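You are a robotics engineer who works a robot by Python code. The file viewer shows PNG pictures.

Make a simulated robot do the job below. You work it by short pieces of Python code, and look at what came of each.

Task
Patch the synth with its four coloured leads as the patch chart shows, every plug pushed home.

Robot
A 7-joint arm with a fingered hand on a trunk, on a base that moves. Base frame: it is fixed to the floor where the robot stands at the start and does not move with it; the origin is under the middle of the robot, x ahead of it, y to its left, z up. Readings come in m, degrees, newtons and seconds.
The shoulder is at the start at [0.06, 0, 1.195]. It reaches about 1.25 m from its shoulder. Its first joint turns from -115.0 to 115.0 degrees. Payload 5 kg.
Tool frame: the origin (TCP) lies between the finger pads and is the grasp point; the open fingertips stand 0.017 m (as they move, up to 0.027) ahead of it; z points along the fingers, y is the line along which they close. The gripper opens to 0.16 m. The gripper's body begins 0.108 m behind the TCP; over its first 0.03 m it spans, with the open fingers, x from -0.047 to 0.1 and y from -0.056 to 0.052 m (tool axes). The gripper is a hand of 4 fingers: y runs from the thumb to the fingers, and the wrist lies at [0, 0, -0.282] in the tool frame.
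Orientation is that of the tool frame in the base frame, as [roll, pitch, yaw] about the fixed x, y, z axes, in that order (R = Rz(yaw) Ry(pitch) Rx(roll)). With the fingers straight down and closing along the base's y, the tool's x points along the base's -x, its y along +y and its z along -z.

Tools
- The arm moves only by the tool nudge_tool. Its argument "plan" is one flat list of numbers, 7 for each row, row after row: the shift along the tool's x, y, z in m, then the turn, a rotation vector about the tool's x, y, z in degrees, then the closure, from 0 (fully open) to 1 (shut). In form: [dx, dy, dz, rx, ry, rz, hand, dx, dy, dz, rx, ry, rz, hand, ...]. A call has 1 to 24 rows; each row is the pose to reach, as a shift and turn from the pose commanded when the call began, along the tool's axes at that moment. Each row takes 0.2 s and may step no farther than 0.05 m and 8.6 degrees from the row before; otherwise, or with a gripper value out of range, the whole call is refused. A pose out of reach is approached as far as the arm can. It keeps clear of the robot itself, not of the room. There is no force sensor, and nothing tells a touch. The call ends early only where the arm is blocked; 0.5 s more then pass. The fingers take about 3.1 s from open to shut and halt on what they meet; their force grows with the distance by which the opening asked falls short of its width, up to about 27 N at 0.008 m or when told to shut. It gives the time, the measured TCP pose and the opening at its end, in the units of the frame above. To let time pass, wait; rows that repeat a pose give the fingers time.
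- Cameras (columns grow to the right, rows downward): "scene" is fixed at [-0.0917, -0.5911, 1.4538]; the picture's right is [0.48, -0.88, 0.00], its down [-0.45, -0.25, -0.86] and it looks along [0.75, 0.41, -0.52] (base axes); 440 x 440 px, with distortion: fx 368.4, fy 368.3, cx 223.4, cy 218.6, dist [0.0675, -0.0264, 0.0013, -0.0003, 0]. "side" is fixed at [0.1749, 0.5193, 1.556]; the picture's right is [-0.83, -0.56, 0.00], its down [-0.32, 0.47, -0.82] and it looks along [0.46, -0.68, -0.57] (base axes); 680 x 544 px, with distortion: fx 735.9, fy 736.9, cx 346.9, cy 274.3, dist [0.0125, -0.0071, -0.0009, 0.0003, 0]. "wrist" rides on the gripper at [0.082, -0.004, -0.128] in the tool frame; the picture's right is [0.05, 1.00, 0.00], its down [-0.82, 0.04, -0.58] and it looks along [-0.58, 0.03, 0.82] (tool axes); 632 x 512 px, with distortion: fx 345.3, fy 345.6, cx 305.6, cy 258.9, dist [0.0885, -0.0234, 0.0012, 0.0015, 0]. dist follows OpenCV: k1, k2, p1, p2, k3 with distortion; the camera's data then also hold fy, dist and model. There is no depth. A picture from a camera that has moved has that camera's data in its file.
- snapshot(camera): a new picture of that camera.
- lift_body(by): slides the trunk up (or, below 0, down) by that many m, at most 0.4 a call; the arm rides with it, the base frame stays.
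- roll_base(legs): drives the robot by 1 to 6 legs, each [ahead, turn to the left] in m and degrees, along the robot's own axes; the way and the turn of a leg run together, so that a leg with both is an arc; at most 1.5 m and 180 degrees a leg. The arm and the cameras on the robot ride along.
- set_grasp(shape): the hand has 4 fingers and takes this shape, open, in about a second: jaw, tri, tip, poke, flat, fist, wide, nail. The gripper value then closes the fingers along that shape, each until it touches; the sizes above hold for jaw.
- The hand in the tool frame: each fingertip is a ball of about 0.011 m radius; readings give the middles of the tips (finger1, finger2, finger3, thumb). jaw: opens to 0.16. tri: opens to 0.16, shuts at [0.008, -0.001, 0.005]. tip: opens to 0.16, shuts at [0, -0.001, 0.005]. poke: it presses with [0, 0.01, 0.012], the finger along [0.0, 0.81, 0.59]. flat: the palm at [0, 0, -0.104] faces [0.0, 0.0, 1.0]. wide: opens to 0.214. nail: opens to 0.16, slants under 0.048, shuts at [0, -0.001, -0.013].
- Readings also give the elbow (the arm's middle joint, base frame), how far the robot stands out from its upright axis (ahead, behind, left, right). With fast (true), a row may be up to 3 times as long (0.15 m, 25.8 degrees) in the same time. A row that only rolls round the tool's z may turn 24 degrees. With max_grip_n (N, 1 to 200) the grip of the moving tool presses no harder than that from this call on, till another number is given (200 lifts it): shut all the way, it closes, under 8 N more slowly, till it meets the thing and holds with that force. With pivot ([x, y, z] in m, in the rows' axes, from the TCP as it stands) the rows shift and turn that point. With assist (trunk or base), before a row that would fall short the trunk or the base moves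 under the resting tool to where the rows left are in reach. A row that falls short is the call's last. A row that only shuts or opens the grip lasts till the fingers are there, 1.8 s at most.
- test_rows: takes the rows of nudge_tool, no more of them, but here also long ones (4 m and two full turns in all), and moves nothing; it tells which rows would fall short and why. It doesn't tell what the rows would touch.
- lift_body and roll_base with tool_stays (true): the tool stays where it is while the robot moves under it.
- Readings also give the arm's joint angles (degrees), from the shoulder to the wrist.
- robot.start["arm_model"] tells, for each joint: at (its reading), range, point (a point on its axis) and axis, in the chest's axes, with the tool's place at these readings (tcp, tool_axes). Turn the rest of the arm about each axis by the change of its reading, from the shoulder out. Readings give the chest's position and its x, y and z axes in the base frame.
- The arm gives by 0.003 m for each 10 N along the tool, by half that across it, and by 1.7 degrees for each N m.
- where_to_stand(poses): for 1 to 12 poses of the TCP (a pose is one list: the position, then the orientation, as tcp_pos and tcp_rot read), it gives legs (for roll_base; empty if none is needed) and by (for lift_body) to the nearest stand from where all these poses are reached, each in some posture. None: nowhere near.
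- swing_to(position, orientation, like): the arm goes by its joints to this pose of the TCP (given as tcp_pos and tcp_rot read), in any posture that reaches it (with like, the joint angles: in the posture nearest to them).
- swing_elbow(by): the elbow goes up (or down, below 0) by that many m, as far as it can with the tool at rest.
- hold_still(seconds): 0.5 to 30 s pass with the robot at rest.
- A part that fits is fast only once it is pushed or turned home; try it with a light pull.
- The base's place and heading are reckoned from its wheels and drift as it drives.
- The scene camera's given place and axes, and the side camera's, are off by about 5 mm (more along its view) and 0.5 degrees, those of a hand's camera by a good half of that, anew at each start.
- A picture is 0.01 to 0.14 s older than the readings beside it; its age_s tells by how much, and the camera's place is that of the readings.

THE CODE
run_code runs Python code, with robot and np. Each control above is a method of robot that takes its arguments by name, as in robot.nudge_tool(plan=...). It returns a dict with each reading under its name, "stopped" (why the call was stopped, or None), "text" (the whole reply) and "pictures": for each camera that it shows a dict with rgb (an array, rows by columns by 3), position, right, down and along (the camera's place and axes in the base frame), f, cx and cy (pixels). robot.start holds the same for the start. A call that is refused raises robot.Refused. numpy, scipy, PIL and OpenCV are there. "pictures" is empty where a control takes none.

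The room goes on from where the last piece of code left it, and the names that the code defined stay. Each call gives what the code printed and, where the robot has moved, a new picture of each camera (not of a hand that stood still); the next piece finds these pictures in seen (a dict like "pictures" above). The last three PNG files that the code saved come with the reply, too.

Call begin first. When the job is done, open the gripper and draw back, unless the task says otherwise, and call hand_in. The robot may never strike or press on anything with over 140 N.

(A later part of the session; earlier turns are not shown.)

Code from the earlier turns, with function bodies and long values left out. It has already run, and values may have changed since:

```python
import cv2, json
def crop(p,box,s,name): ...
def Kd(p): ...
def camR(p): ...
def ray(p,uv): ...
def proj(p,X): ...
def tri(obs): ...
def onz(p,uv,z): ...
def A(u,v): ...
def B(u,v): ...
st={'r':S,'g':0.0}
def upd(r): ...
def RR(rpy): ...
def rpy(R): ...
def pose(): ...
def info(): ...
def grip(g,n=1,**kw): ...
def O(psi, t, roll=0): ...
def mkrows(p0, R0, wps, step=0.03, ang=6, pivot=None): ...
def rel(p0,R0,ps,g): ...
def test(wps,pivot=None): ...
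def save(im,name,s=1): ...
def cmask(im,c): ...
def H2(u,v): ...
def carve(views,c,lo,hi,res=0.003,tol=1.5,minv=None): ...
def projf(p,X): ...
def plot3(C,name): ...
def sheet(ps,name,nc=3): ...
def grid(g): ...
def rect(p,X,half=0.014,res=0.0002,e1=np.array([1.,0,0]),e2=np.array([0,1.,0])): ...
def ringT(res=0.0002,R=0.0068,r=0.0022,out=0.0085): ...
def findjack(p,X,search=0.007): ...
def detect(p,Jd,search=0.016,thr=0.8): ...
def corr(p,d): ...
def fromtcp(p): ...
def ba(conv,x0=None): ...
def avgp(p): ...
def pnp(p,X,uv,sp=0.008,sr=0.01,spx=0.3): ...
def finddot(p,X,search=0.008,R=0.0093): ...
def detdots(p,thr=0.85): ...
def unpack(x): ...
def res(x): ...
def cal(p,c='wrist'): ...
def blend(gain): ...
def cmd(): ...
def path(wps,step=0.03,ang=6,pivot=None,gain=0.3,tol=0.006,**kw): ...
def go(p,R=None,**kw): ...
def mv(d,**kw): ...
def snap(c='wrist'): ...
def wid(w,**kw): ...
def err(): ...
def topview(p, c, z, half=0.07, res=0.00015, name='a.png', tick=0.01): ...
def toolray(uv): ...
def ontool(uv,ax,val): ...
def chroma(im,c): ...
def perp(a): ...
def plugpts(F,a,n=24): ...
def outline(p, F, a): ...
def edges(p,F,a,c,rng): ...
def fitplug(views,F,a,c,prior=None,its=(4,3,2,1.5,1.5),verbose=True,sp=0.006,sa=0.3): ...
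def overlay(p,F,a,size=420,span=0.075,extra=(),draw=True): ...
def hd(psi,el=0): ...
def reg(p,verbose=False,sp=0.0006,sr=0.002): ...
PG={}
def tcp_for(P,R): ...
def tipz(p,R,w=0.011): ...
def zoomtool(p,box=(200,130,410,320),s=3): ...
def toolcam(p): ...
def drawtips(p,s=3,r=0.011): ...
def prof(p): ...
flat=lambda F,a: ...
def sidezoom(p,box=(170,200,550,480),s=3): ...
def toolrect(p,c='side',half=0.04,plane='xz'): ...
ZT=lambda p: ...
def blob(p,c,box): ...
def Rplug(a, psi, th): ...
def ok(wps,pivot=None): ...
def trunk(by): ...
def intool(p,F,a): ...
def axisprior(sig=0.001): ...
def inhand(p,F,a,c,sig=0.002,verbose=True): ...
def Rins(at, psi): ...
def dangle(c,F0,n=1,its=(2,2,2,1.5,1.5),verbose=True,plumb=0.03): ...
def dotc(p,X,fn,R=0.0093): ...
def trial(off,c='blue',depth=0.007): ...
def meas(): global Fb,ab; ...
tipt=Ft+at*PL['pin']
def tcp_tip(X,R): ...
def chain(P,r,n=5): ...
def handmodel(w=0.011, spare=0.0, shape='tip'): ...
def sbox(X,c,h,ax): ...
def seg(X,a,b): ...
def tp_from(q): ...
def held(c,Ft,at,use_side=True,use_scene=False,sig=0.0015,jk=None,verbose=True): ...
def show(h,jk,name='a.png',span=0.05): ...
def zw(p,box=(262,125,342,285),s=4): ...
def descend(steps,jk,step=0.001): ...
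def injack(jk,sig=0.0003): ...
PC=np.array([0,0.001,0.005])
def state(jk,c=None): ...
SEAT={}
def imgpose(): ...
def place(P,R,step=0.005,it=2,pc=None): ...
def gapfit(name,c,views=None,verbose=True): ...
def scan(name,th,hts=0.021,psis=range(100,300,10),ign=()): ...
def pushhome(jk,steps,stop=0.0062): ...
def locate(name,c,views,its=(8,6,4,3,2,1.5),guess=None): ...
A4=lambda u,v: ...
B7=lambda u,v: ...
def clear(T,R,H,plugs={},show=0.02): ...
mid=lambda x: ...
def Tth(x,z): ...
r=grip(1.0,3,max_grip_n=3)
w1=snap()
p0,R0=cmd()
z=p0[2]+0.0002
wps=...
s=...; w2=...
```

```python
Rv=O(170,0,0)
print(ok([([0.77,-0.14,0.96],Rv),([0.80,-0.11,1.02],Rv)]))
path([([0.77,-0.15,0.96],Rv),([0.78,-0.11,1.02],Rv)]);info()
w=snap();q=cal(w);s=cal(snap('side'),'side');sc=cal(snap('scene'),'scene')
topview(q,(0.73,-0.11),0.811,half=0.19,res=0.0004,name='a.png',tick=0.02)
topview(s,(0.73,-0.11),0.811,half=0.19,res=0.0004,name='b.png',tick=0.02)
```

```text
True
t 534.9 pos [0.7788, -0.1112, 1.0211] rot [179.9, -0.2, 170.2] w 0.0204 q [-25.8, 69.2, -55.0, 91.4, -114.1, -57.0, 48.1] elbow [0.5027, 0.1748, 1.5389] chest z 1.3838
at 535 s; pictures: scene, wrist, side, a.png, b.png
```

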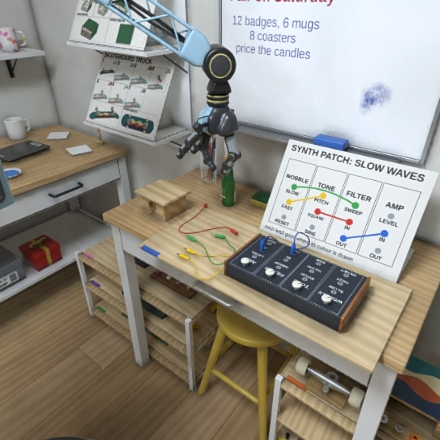

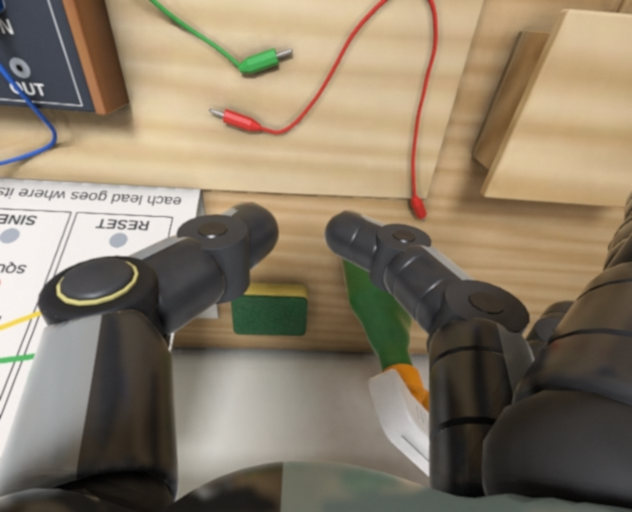

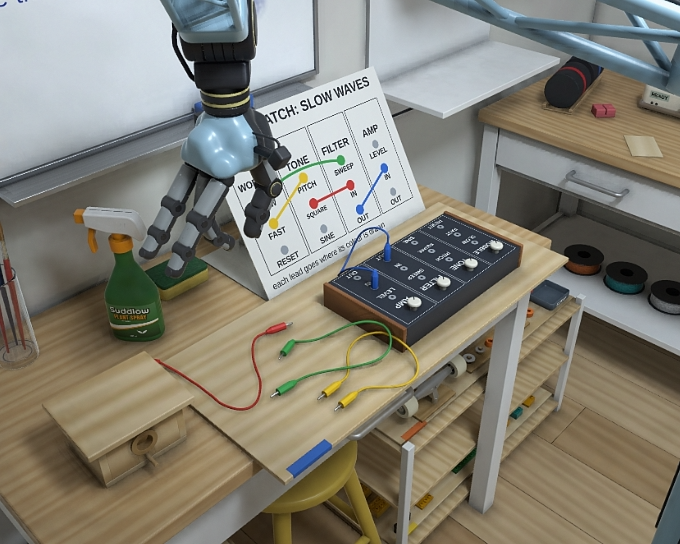

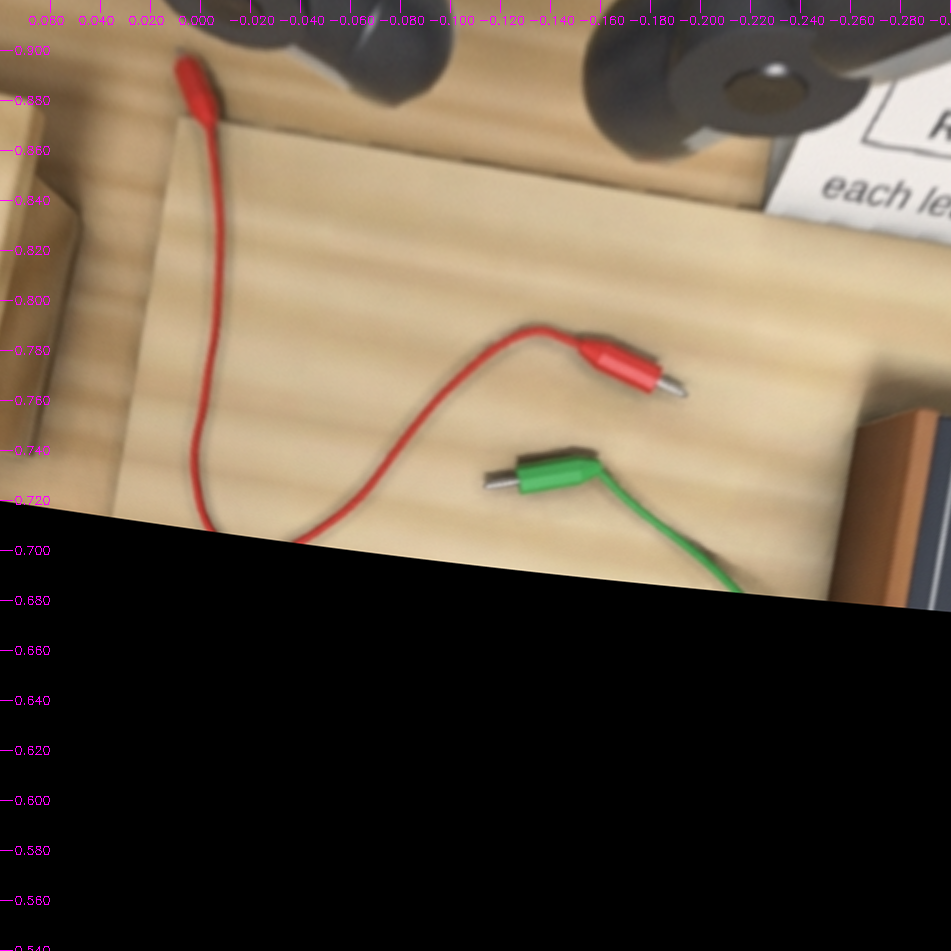

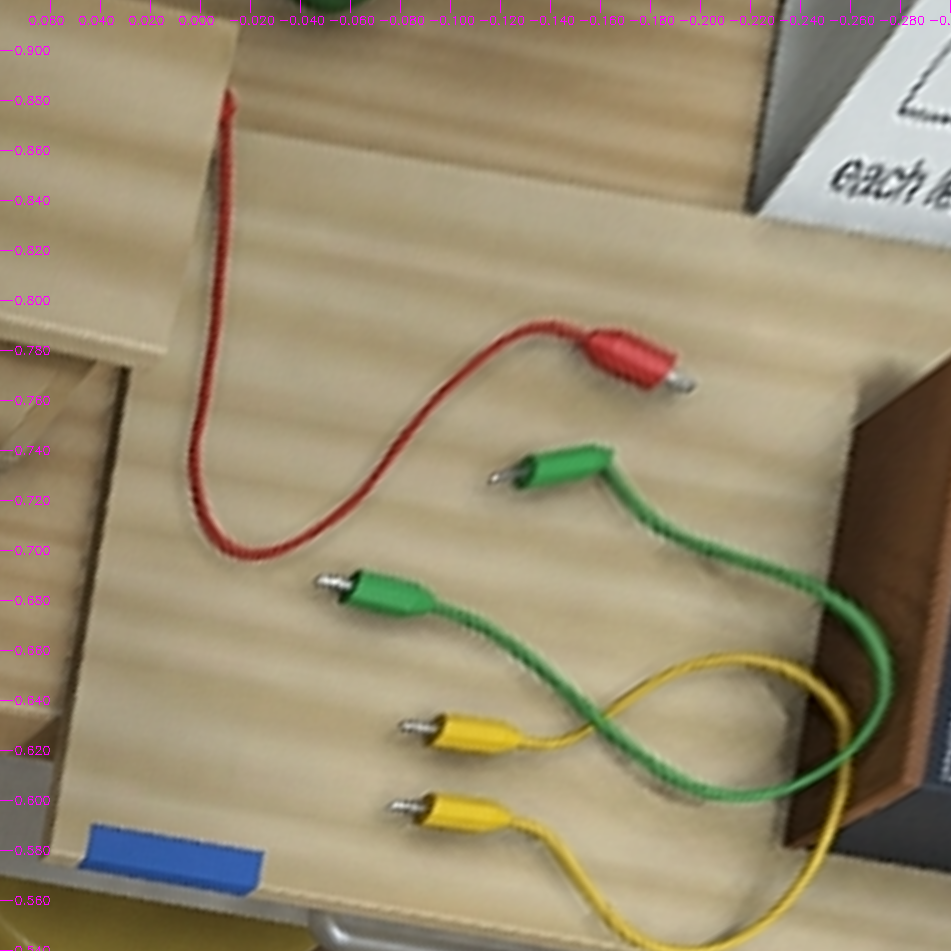

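```python
locate('red2','red',[q,s],guess=([0.769,-0.183,0.8147],hd(245)))
locate('green1','green',[q,s],guess=([0.730,-0.128,0.8147],hd(100)))
locate('green2','green',[s,sc],guess=([0.686,-0.060,0.8147],hd(78)))
print([ (j['range']) for j in robot.start['arm_model']['joints']] if 'joints' in robot.start['arm_model'] else robot.start['arm_model'])
F,a=PG['red2'];psi=np.degrees(np.arctan2(a[1],a[0]))%360
P=F-a*0.012
R=O(psi,0,-3)
print(P,psi)
print(ok([([P[0],P[1],0.93],R),([P[0],P[1],0.829],R),([0.802,-0.175,0.829],O(268,0,-3))]))
print(clear(np.array([P[0],P[1],0.829]),R,handmodel(0.02,0),SEAT,0.03))
print(clear(np.array([0.802,-0.175,0.829]),O(268,0,-3),handmodel(0.02,0),SEAT,0.03))
print(clear(np.array([0.802,-0.175,0.808]),O(262,0,-3.5),handmodel(0.024,0,'nail'),SEAT,0.03))
```

```text
red F [ 0.7668 -0.181   0.8156] a [-0.4338 -0.901  -0.0008] psi -115.7 el -0.0 med 0.25 n [43, 43] sd [0.25 0.21 0.32] [0.8 0.3]
green F [ 0.7268 -0.1272  0.8165] a [-0.1757  0.9844  0.0006] psi 100.1 el 0.0 med 0.22 n [38, 33] sd [0.2  0.15 0.45] [0.5 0.3]
green F [ 0.6837 -0.0569  0.8147] a [0.2425 0.9702 0.0006] psi 76.0 el 0.0 med 0.15 n [34, 43] sd [0.4  0.49 0.1 ] [1.  0.3]
{'at': [-10.26, 23.29, 26.22, 112.0, -13.66, 47.7, -46.11], 'range': [[-112.0, 112.0], [-18.0, 155.0], [-147.0, 147.0], [2.0, 147.0], [-164.0, 164.0], [-115.0, 115.0], [-172.0, 172.0]], 'point': [[0.0599, -0.0002, -0.0999], [0.0599, -0.0002, 0.0001], [0.1182, 0.0103, 0.1376], [0.2858, 0.06, 0.4433], [0.3918, 0.1479, 0.3751], [0.5589, 0.3086, 0.1643], [0.5589, 0.3086, 0.0943]], 'axis': [[0.0001, 0.0002, -1.0], [-0.1781, 0.984, 0.0001], [0.3891, 0.0703, 0.9185], [-0.5591, 0.8105, 0.1748], [0.5331, 0.5129, -0.6728], [-0.6932, 0.7207, 0.0001], [0.0, 0.0002, -1.0]], 'slides': [False, False, False, False, False, False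, False], 'tcp': [0.5589, 0.3086, -0.1174], 'tool_axes': [[-1.0, 0.0001, 0.0], [0.0001, 1.0, 0.0002], [0.0, 0.0002, -1.0]]}
[ 0.772  -0.1702  0.8156] 244.29369888891944
True
board:-1(thumb)
board:-1(thumb)
board:-1(thumb)
at 535 s; pictures: scene, wrist, side
```

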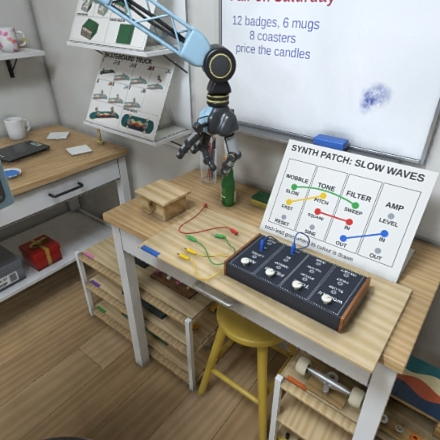

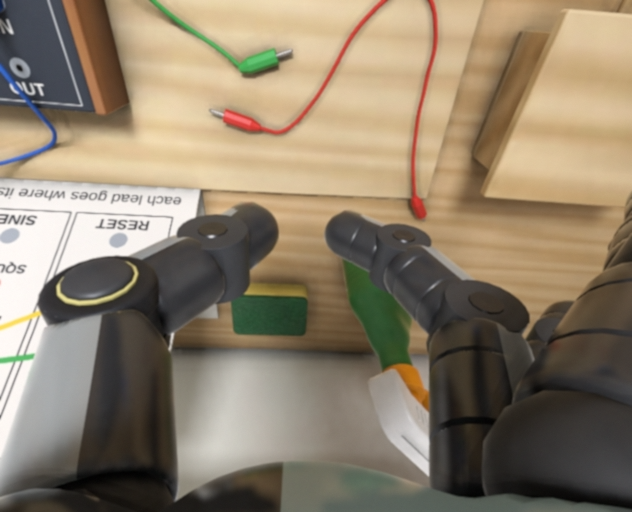

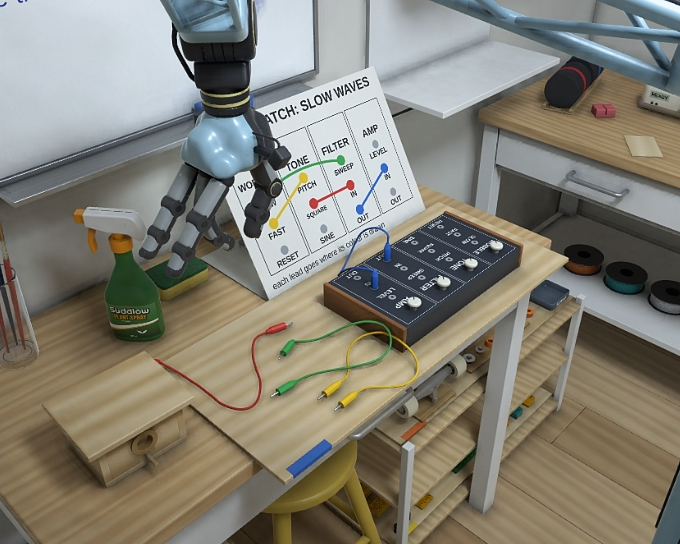

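```python
def hover_fit(name,c,z=0.875,roll=-3,back=0.012,rev=False):
    F,a=PG[name];psi=np.degrees(np.arctan2(a[1],a[0]))+(180 if rev else 0);P=F-a*back
    go([P[0],P[1],z],O(psi,0,roll));w=snap();q=cal(w)
    F,a=locate(name,c,[q],its=(6,4,3,2,1.5));return q
F,a=PG['red2']
go([0.775,-0.16,0.96],O(244,0,-3))
q=hover_fit('red2','red');info()
save(overlay(q,*PG['red2'],600,0.12),'a.png')
```

```text
red F [ 0.7676 -0.1794  0.8122] a [-0.4327 -0.9015  0.0006] psi -115.6 el 0.0 med 0.06 n [42] sd [0.16 0.41 1.14] [0.3 0.3]
t 539.0 pos [0.7721, -0.1703, 0.8734] rot [177.1, -0.1, -116.0] w 0.0204 q [-10.8, 76.2, -38.9, 82.1, -120.9, -47.0, -25.0] elbow [0.5492, 0.0658, 1.4719] chest z 1.3841
at 539 s; pictures: scene, wrist, side, a.png
```

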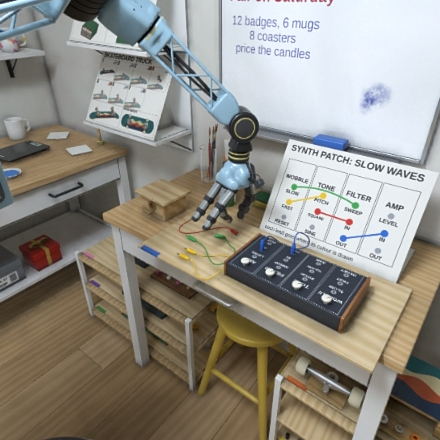

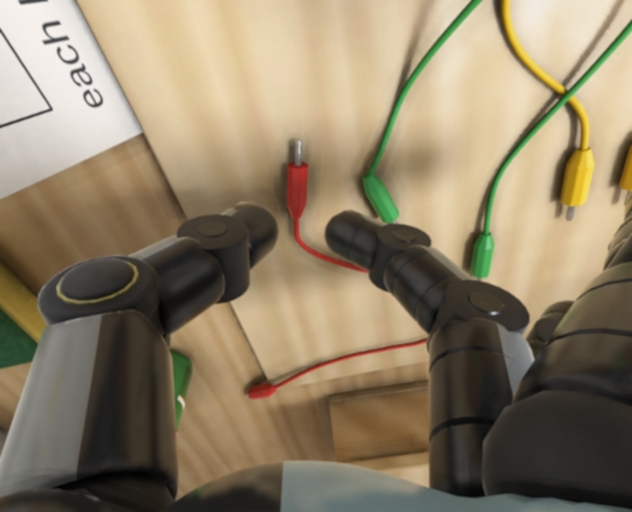

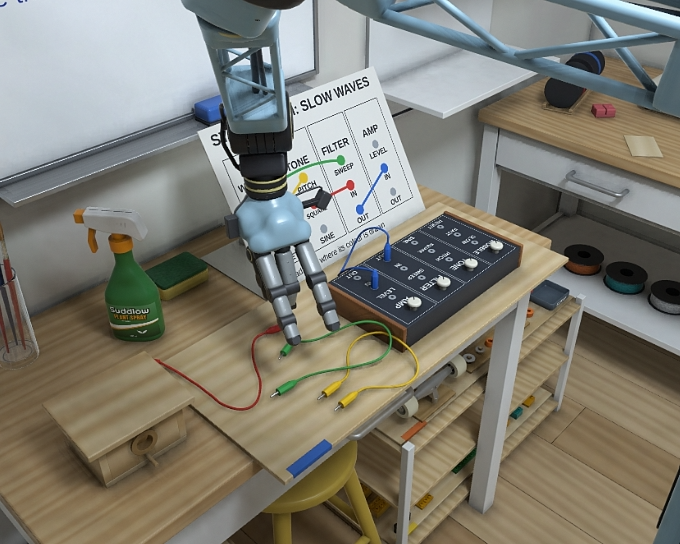

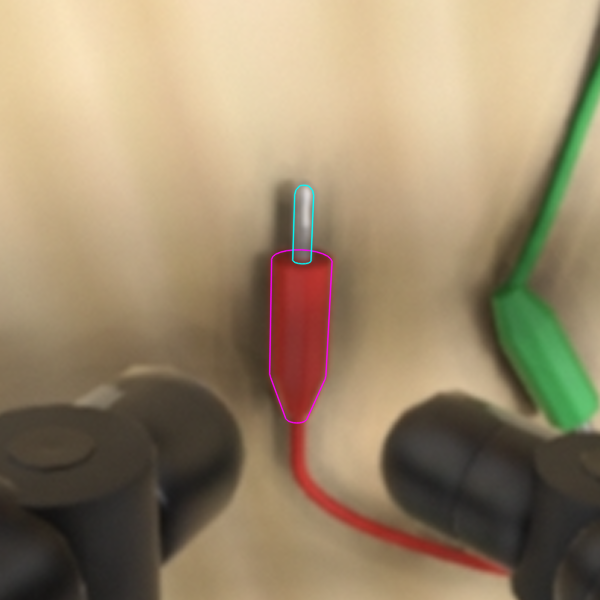

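```python
def slide_start(name,back=0.012,roll=-3,rev=False,z=0.8292):
    F,a=PG[name];psi=np.degrees(np.arctan2(a[1],a[0]))+(180 if rev else 0);P=F-a*back;R=O(psi,0,roll)
    off=R@np.array([0,0.0,0.012]);T=np.array([P[0]-off[0],P[1]-off[1],z])
    go(T+[0,0,0.012],R);go(T,R,step=0.004,gain=0);grip(1.0,3,max_grip_n=3);info();return T,psi
T,psi=slide_start('red2')
w1=snap()
go([0.803,-0.178,0.8292],O(262,0,-3),step=0.004,ang=3,gain=0);info();w2=snap()
wid(0.02);mv([0,0,0.045],step=0.015);w3=snap()
sheet([w1,w2,w3],'a.png',3)
```

```text
t 542.7 pos [0.775, -0.1696, 0.8293] rot [177.0, 0.0, -115.4] w 0.0017 q [-9.8, 80.3, -37.6, 78.9, -119.5, -45.5, -25.2] elbow [0.5552, 0.0593, 1.4367] chest z 1.3841
t 545.0 pos [0.8031, -0.1772, 0.8309] rot [176.7, -0.2, -97.9] w 0.0017 q [-7.8, 81.3, -36.7, 72.6, -125.8, -47.0, -36.4] elbow [0.5574, 0.0469, 1.4223] chest z 1.3829
at 548 s; pictures: scene, wrist, side, a.png
```

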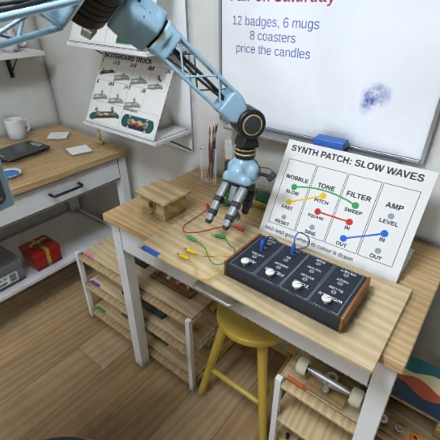

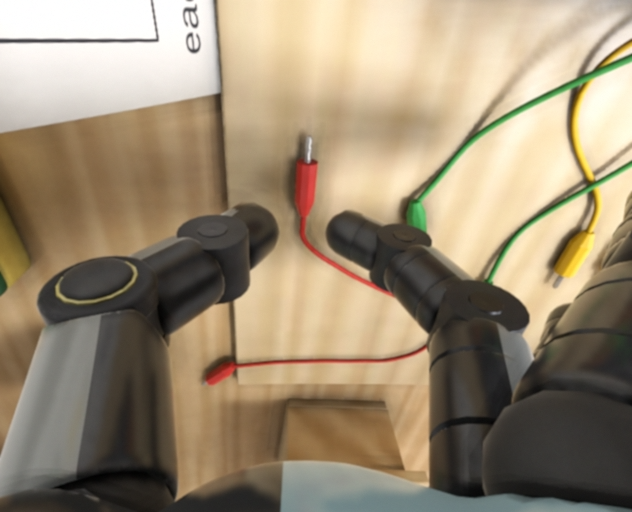

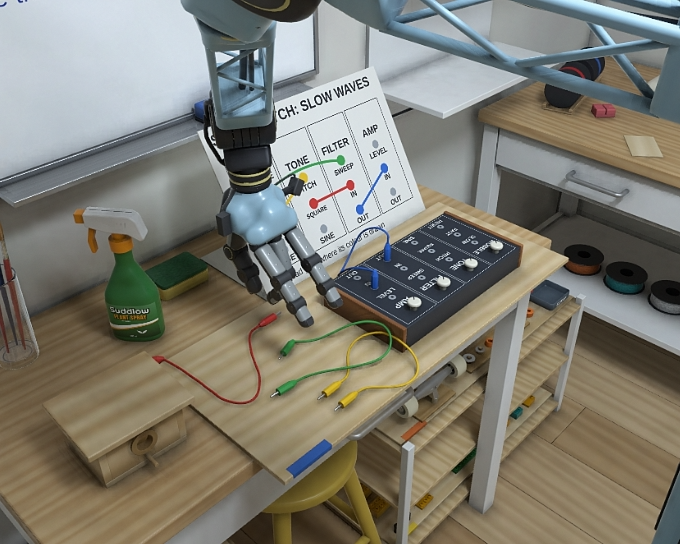

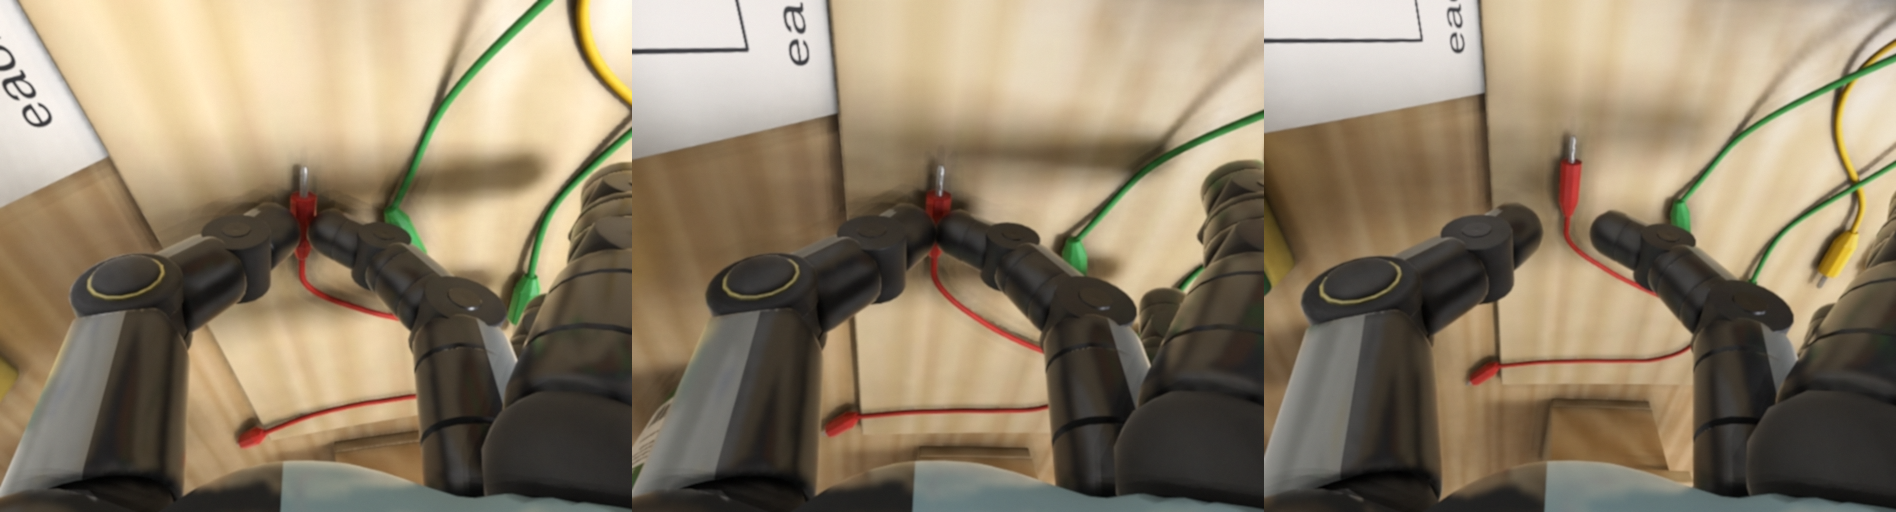

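```python
flat0=flat
def fixflat(name,q):
    # put the fitted plug back on the board along the camera's ray
    F,a=PG[name];C=F-a*0.012;o=q['position'];C2=o+(C-o)*(0.8147-o[2])/(C[2]-o[2]);a=np.array([a[0],a[1],0]);a/=np.linalg.norm(a);PG[name]=(C2+a*0.012,a);return PG[name]
q=cal(w3);locate('red2','red',[q],guess=([0.80,-0.19,0.8147],hd(261)));print(fixflat('red2',q))
go([0.785,-0.14,0.93]);upd(robot.set_grasp(shape='nail'));st['g']=0;st['cmd']=pose();wid(0.045);wid(0.024);info()
F,a=PG['red2'];psi=np.degrees(np.arctan2(a[1],a[0]));P=F-a*0.014;R=O(psi,0,-3.5);T=P-R@np.array([0,-0.001,-0.007]);T[2]=0.808
print(T,clear(T,R,handmodel(0.024,0,'nail'),SEAT,0.04))
go(T+[0,0,0.035],R);w=snap();q=cal(w);locate('red2','red',[q],its=(4,3,2,1.5));print(fixflat('red2',q));print(st['r']['fingertips'])
save(overlay(q,*PG['red2'],600,0.12),'a.png')
```

```text
red F [ 0.7959 -0.1893  0.8147] a [-0.1504 -0.9886  0.0015] psi -98.6 el 0.1 med 0.11 n [39] sd [0.09 0.17 0.1 ] [0.3 0.3]
(array([ 0.7959, -0.1893,  0.8147]), array([-0.1504, -0.9886,  0.    ]))
t 554.5 pos [0.7834, -0.1418, 0.9291] rot [176.8, 0.1, -98.1] w 0.0239 q [-13.6, 71.0, -39.1, 83.7, -126.7, -48.7, -37.1] elbow [0.5377, 0.0857, 1.5164] chest z 1.3824
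[ 0.7966 -0.1753  0.808 ] board:-1(thumb) chart:29(thumb)
red F [ 0.796  -0.1902  0.8147] a [-0.1548 -0.9879 -0.0005] psi -98.9 el -0.0 med 0.09 n [42] sd [0.08 0.09 0.1 ] [0.3 0.3]
(array([ 0.796 , -0.1901,  0.8147]), array([-0.1548, -0.9879,  0.    ]))
[[0.0305, 0.1255, -0.015], [-0.0001, 0.0219, -0.0116], [-0.0304, 0.1227, -0.0129], [0.0001, -0.0245, -0.0141]]
at 556 s; pictures: scene, wrist, side, a.png
```

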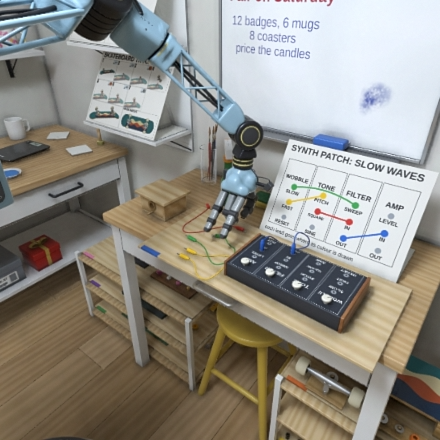

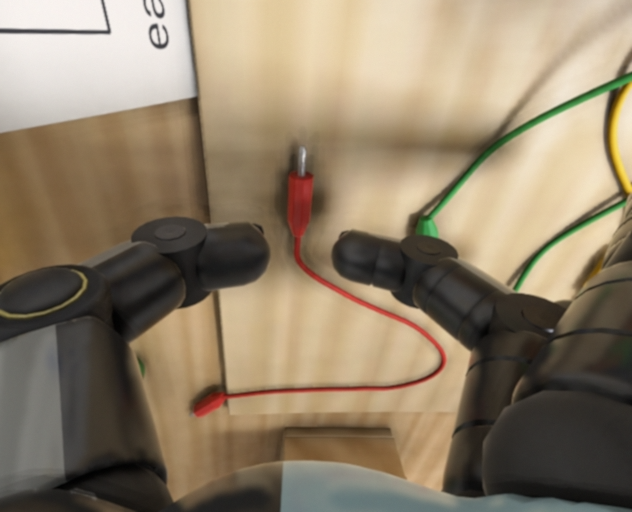

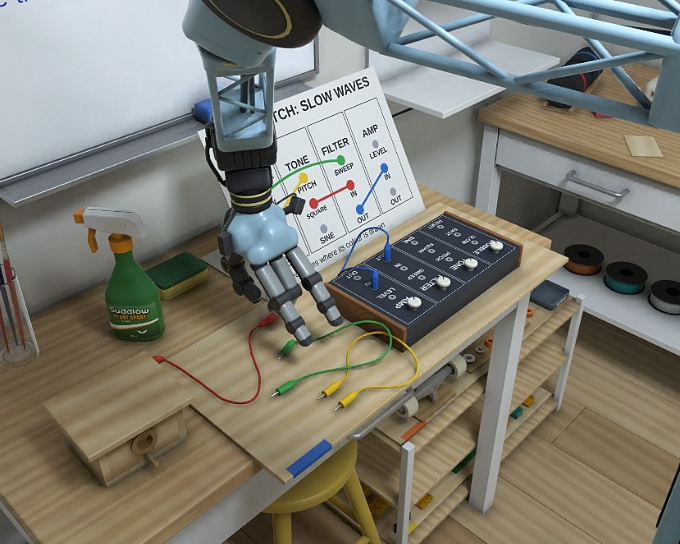

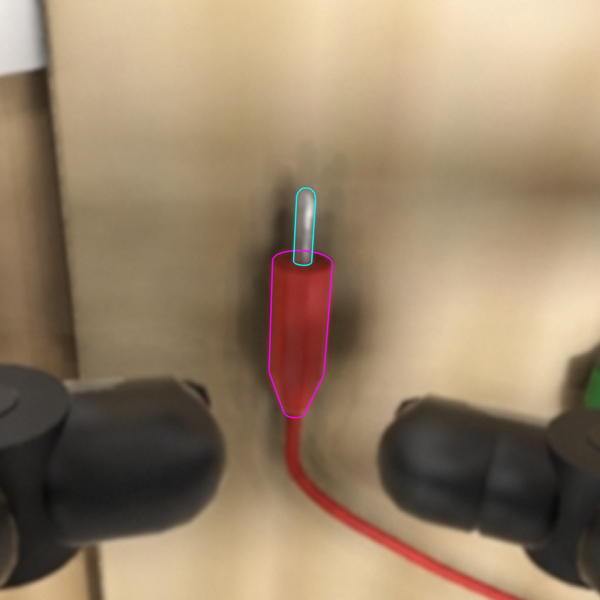

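```python
F,a=PG['red2'];psi=np.degrees(np.arctan2(a[1],a[0]));P=F-a*0.014;R=O(psi,0,-3.5);T=P-R@np.array([0,-0.001,-0.007]);T[2]=0.808
go(T+[0,0,0.008],R,step=0.01);go(T,R,step=0.002,gain=0);info();w1=snap()
grip(0.975,4,max_grip_n=5);info();print(st['r']['fingertips']);w2=snap()
mv([0,0,0.02],step=0.004,gain=0);info();print(st['r']['fingertips']);w3=snap()
sheet([zoomtool(x) for x in(w1,w2,w3)],'a.png',3)
```

```text
t 558.1 pos [0.7981, -0.1746, 0.8094] rot [176.5, 0.1, -99.0] w 0.0242 q [-7.6, 83.4, -36.3, 71.6, -124.5, -46.5, -35.9] elbow [0.5594, 0.041, 1.4099] chest z 1.3838
t 560.2 pos [0.7968, -0.1769, 0.8105] rot [176.1, 0.0, -99.0] w 0.005 q [-7.6, 83.5, -36.5, 71.4, -124.7, -47.1, -35.5] elbow [0.5578, 0.0387, 1.4067] chest z 1.3838
[[0.0293, 0.1048, -0.0011], [0.0002, 0.0103, -0.0121], [-0.0297, 0.1079, -0.0011], [0.0004, -0.0172, -0.0156]]
t 561.9 pos [0.7976, -0.1754, 0.8288] rot [176.5, 0.1, -99.1] w 0.0034 q [-8.1, 81.6, -36.9, 73.3, -124.7, -47.1, -36.2] elbow [0.559, 0.0458, 1.4265] chest z 1.3838
[[0.0302, 0.1183, -0.0105], [-0.0003, 0.0109, -0.011], [-0.0298, 0.1208, -0.011], [-0.0002, -0.0173, -0.0138]]
at 562 s; pictures: scene, wrist, side, a.png
```

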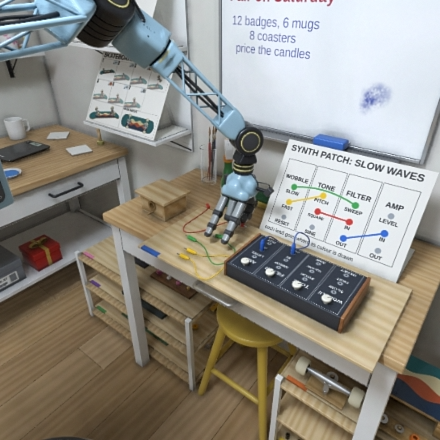

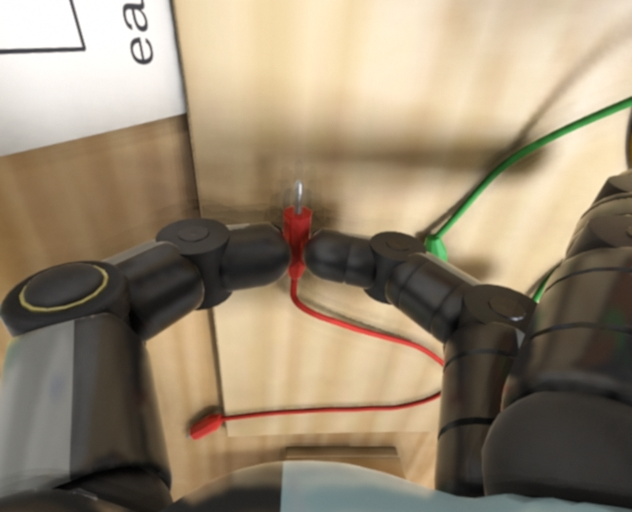

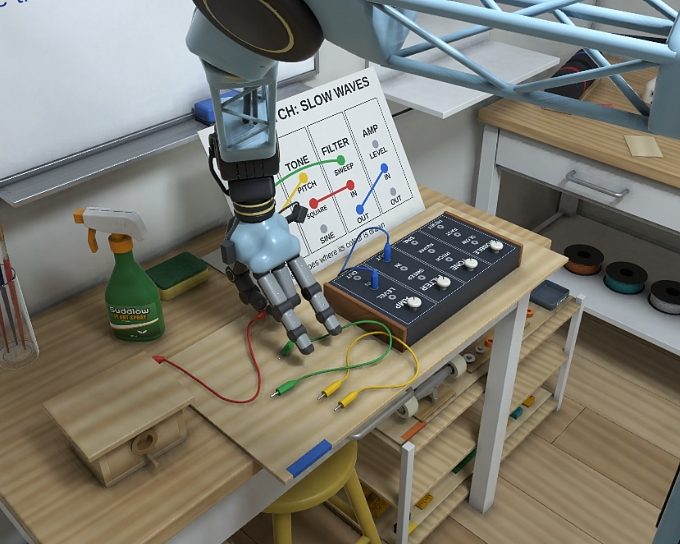

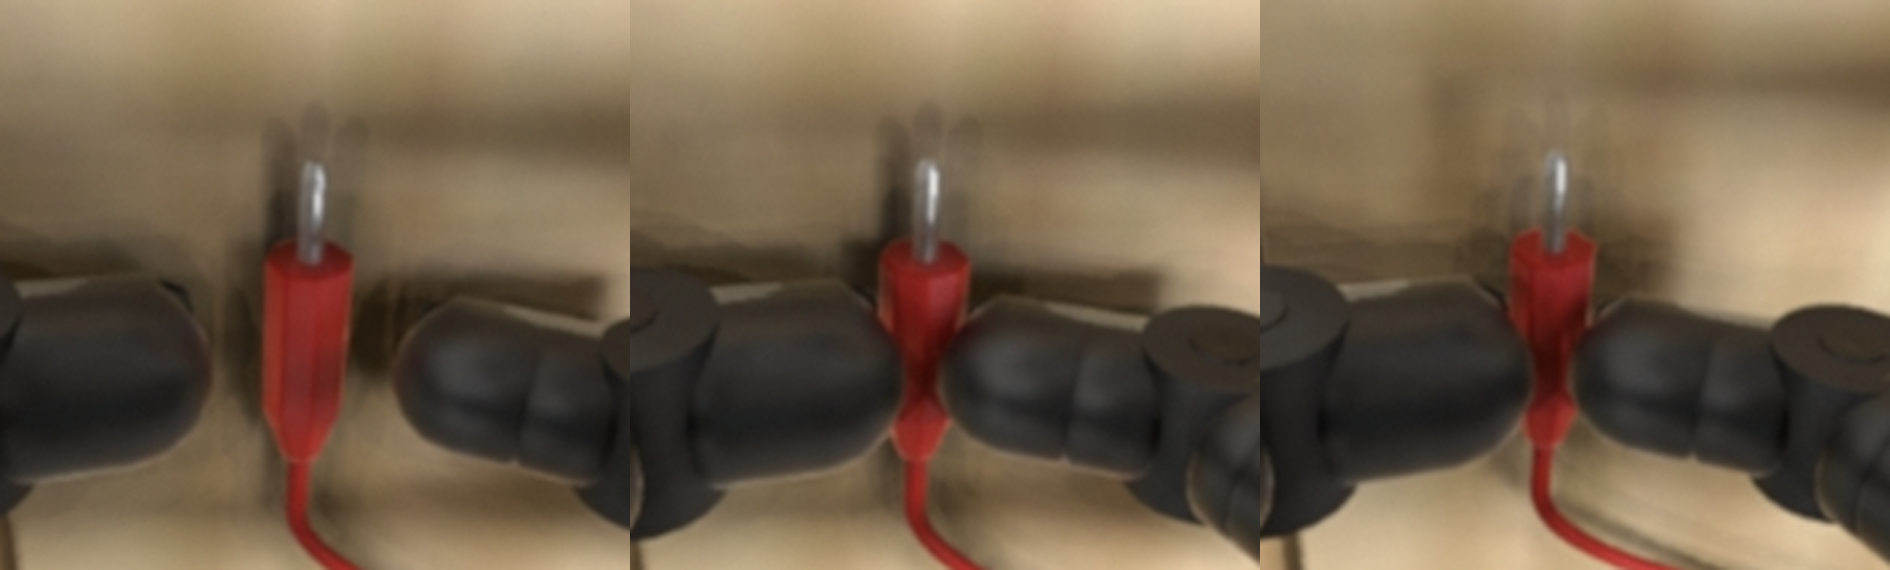

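```python
z=0.84
wp=[([0.797,-0.175,z],O(261,0,-3.5)),([0.74,-0.15,z],O(250,0,-3.5)),([0.68,-0.12,z],O(238,0,-3.5))]
wp2=[([0.62,-0.075,z],O(218,0,-3.5)),([0.57,-0.04,z-0.005],O(198,0,-3.5)),([0.53,-0.025,z-0.015],O(183,0,-3.5)),([0.51,-0.02,z-0.03],O(180,0,-3.5))]
print(ok(wp+wp2))
path(wp,step=0.008,ang=3);info()
```

```text
True
t 566.1 pos [0.6805, -0.1187, 0.8412] rot [176.7, -0.1, -121.7] w 0.0034 q [-13.7, 72.8, -32.9, 97.4, -113.2, -36.3, -29.1] elbow [0.5388, 0.0928, 1.497] chest z 1.3835
at 566 s; pictures: scene, wrist, side
```

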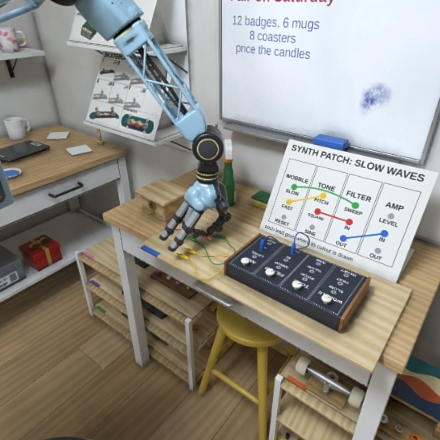

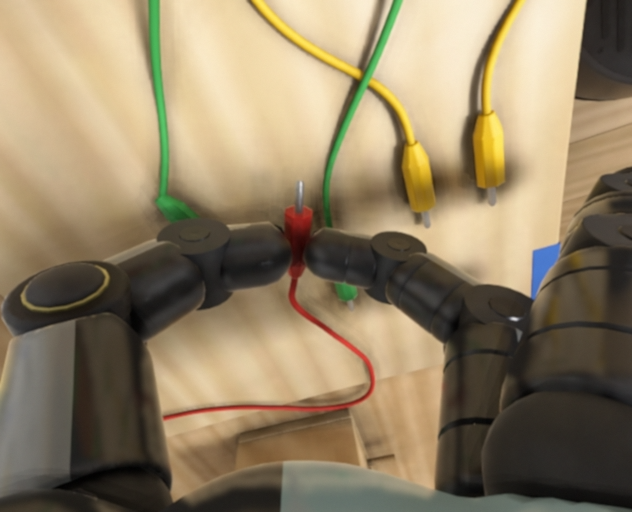

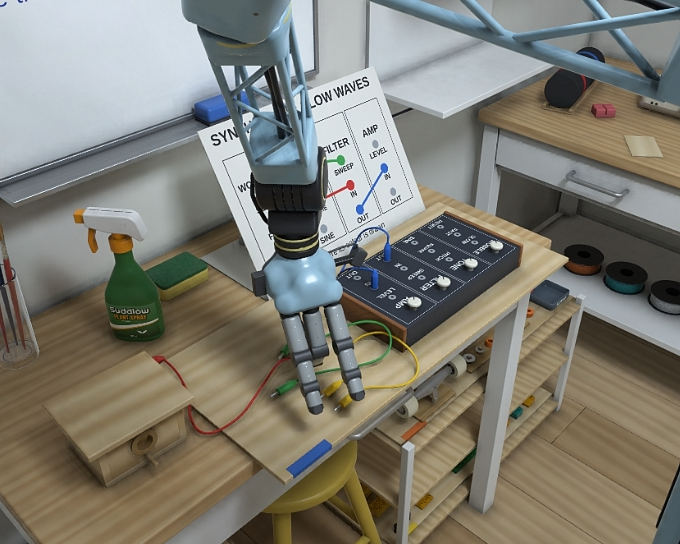

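```python
path([([0.62,-0.085,z],O(222,0,-3.5)),([0.565,-0.05,z-0.004],O(202,0,-3.5)),([0.535,-0.025,z-0.01],O(188,0,-3.5))],step=0.008,ang=3);info()
s=cal(snap('side'),'side');topview(s,(0.70,-0.05),0.811,half=0.21,res=0.0005,name='a.png',tick=0.02)
```

```text
t 571.1 pos [0.5362, -0.0247, 0.8309] rot [176.6, 0.0, -172.1] w 0.0034 q [-16.8, 66.8, -22.6, 120.5, -77.9, -24.6, -13.9] elbow [0.5208, 0.123, 1.5442] chest z 1.3835
at 571 s; pictures: scene, wrist, side, a.png
```

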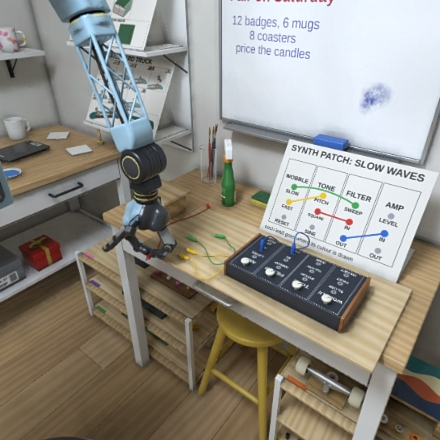

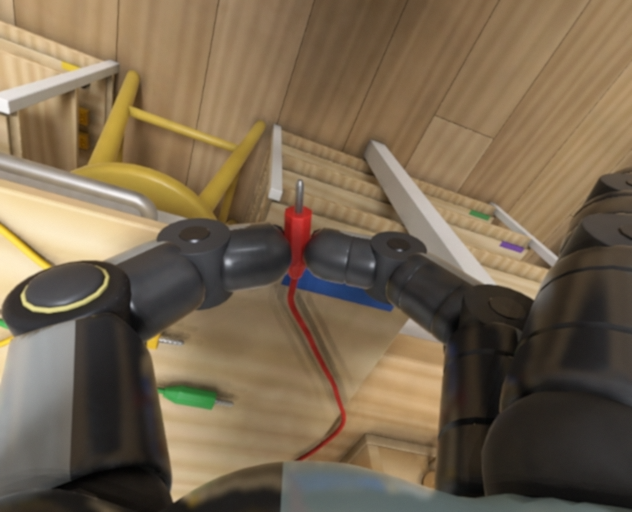

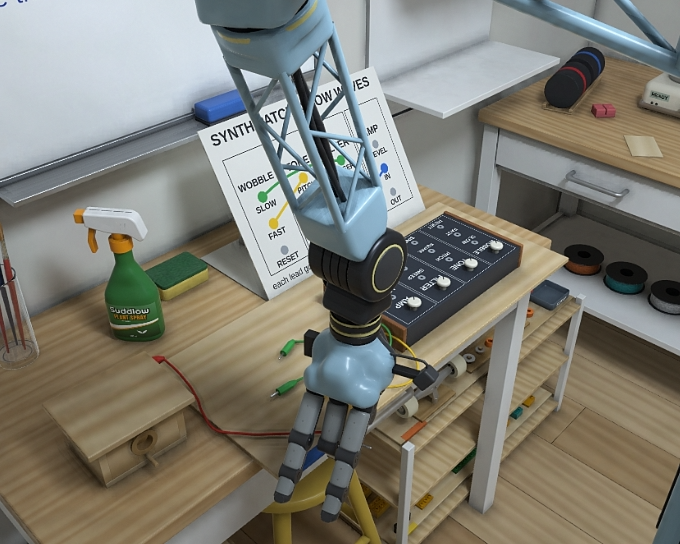

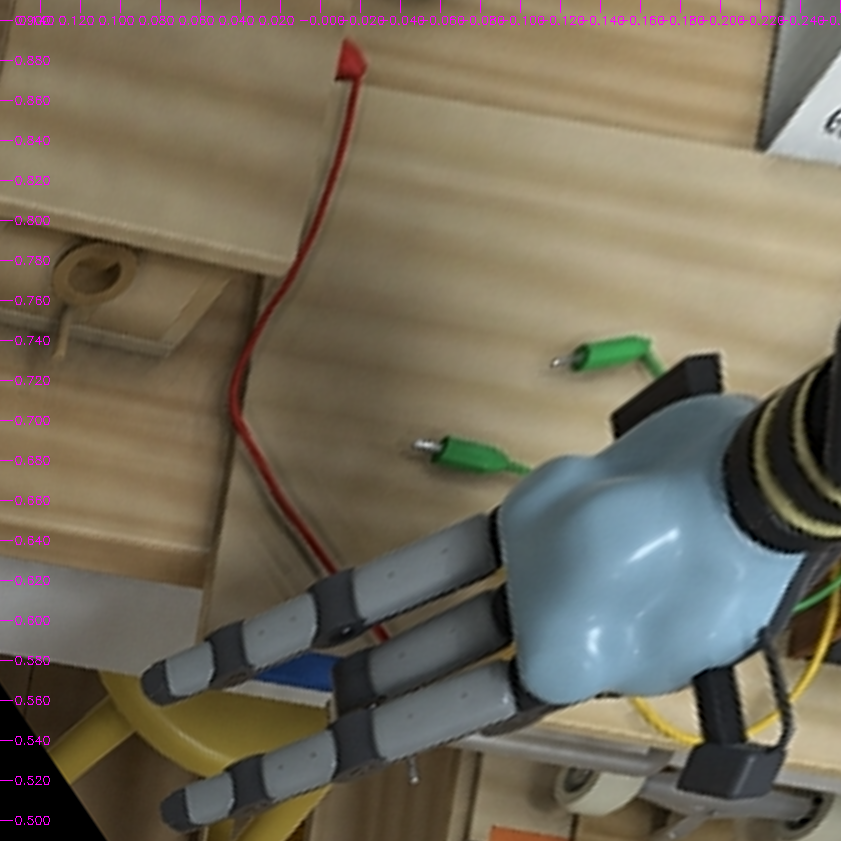

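```python
wp=[([0.515,-0.015,0.818],O(183,-8,-3)),([0.515,-0.012,0.795],O(178,-28,-2)),([0.527,-0.012,0.778],O(176,-42,0))]
if ok(wp):
    path(wp,step=0.005,ang=3);info()
w=snap();s=snap('side');sc=snap('scene')
sheet([cv2.resize(w['rgb'],(790,640)),sidezoom(s,(200,330,420,544),3)],'a.png',2)
```

```text
t 575.0 pos [0.5278, -0.0121, 0.7768] rot [-179.5, 41.8, 175.9] w 0.0043 q [-36.9, 91.6, -23.0, 129.8, 7.2, -71.6, -46.1] elbow [0.4689, 0.2875, 1.3314] chest z 1.3835
at 575 s; pictures: scene, wrist, side, a.png
```

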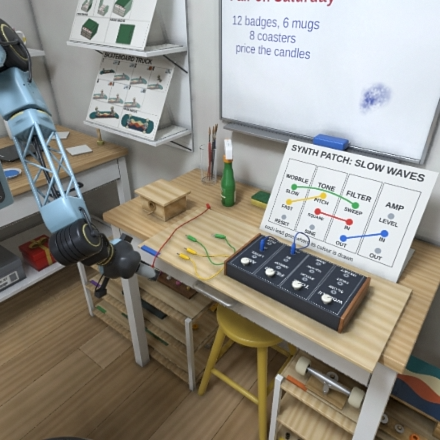

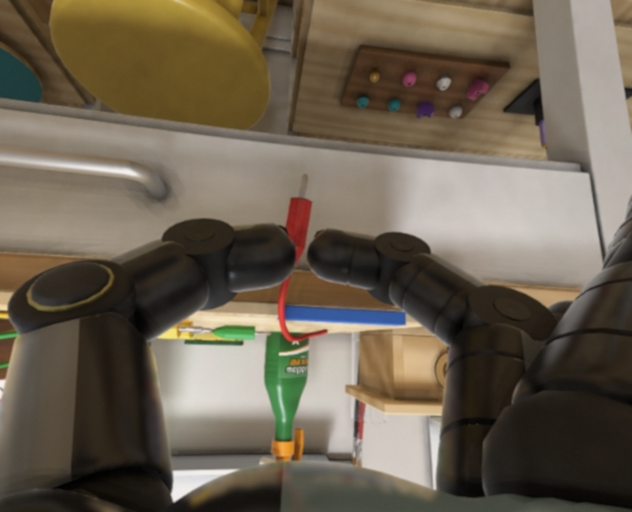

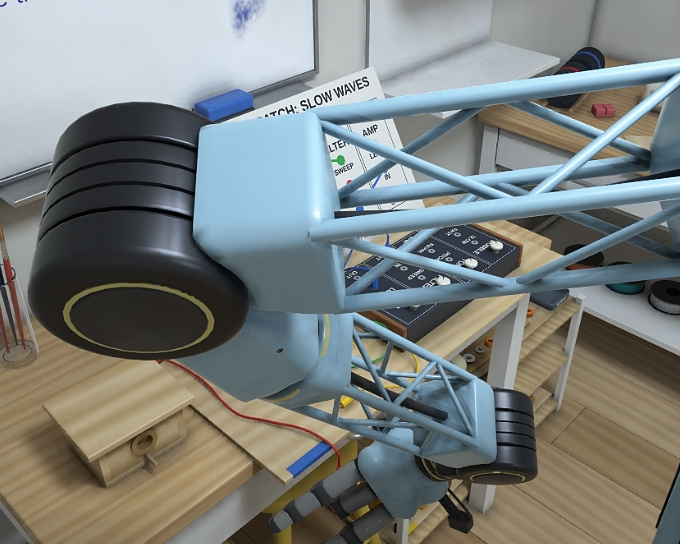

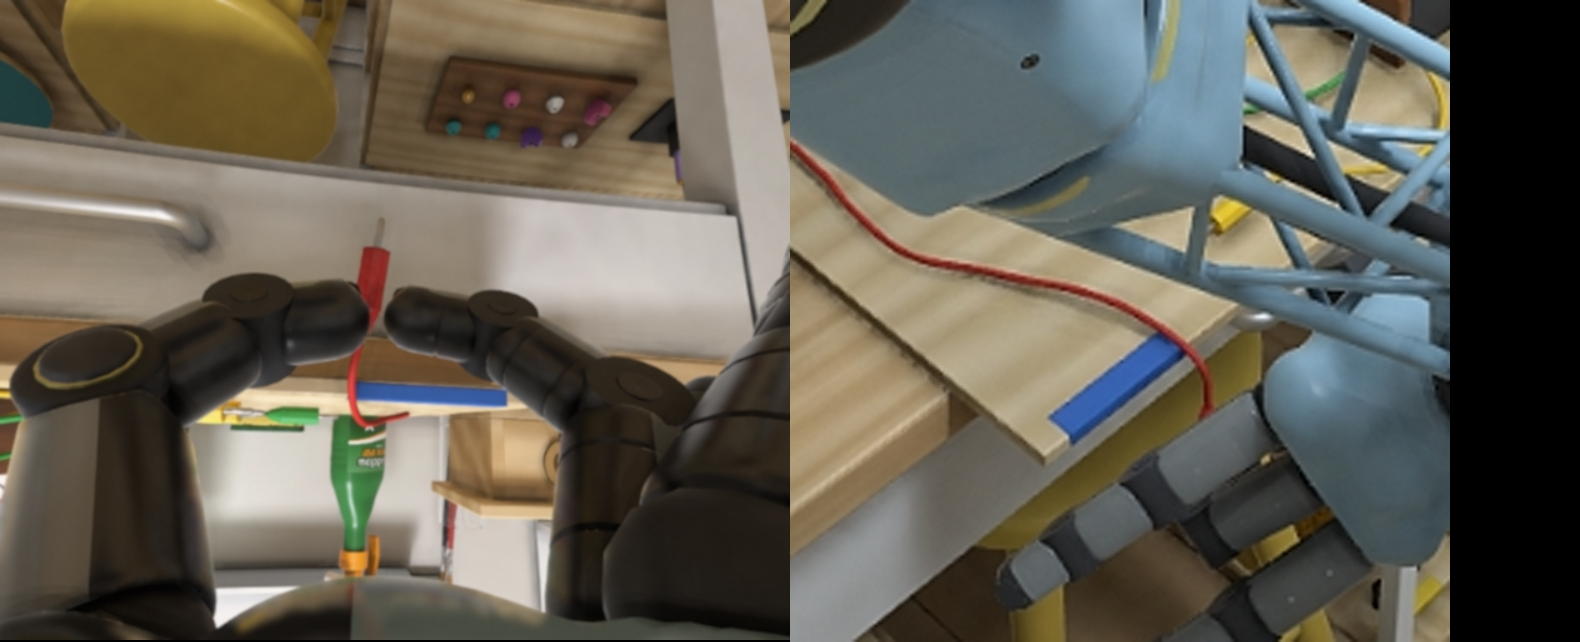

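```python
wid(0.03)
p,R=cmd();go(p-R[:,2]*0.035,step=0.01)
upd(robot.set_grasp(shape='tip'));st['g']=0;st['cmd']=pose();wid(0.04);info()
w=snap();q=cal(w);s=cal(snap('side'),'side');sc=cal(snap('scene'),'scene')
sheet([cv2.resize(w['rgb'],(790,640)),sidezoom(s,(250,380,420,544),4),sidezoom(sc,(110,220,190,300),8)],'a.png',3)
```

```text
t 581.5 pos [0.5033, -0.011, 0.8041] rot [-179.7, 41.8, 176.0] w 0.0394 q [-37.9, 90.1, -22.6, 134.7, 7.7, -74.7, -45.8] elbow [0.4649, 0.2945, 1.3454] chest z 1.3835
at 582 s; pictures: scene, wrist, side
```

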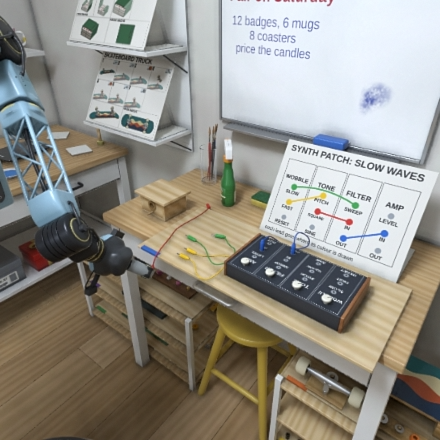

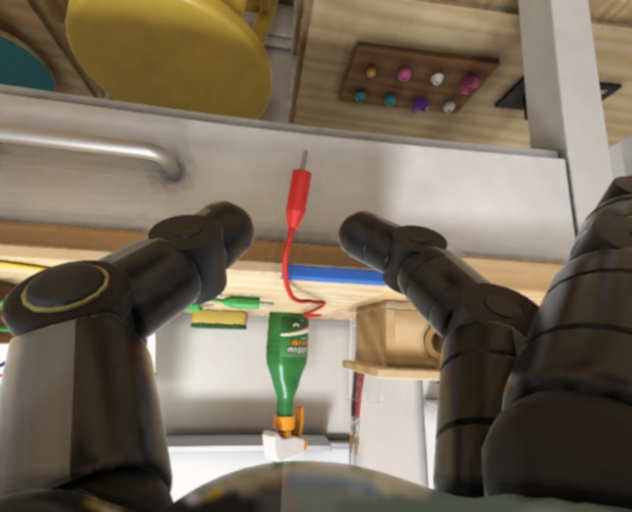

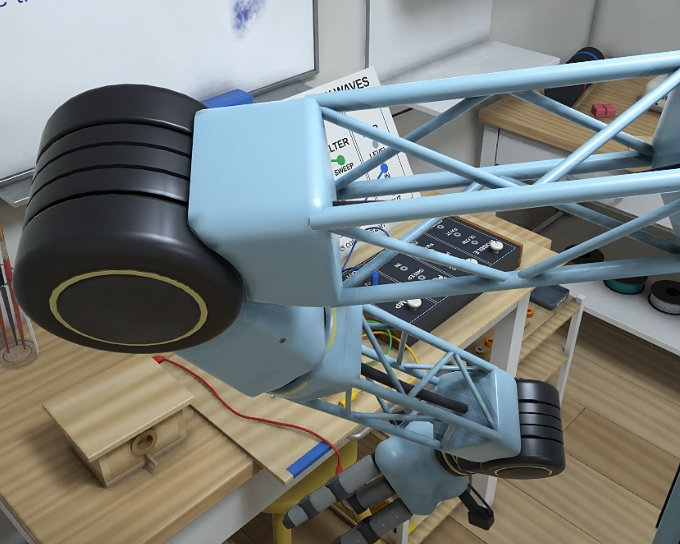

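```python
p0,R0=cmd()
go(p0+[0,-0.03,0],R0,step=0.01);wa=snap();qa=cal(wa);sa_=cal(snap('side'),'side')
go(p0+[0,0.03,0],R0,step=0.01);wb=snap();qb=cal(wb);sb=cal(snap('side'),'side');sc=cal(snap('scene'),'scene')
X,e=tri([(q,(301,171)),(sc,(150,279))]);print(X,e)
sheet([zoomtool(wa,(200,100,420,330),3),zoomtool(wb,(200,100,420,330),3),sidezoom(sc,(120,235,180,295),10)],'a.png',3)
```

```text
[ 0.533  -0.017   0.7512] [0.0059, 0.0059]
at 584 s; pictures: scene, wrist, side, a.png
```

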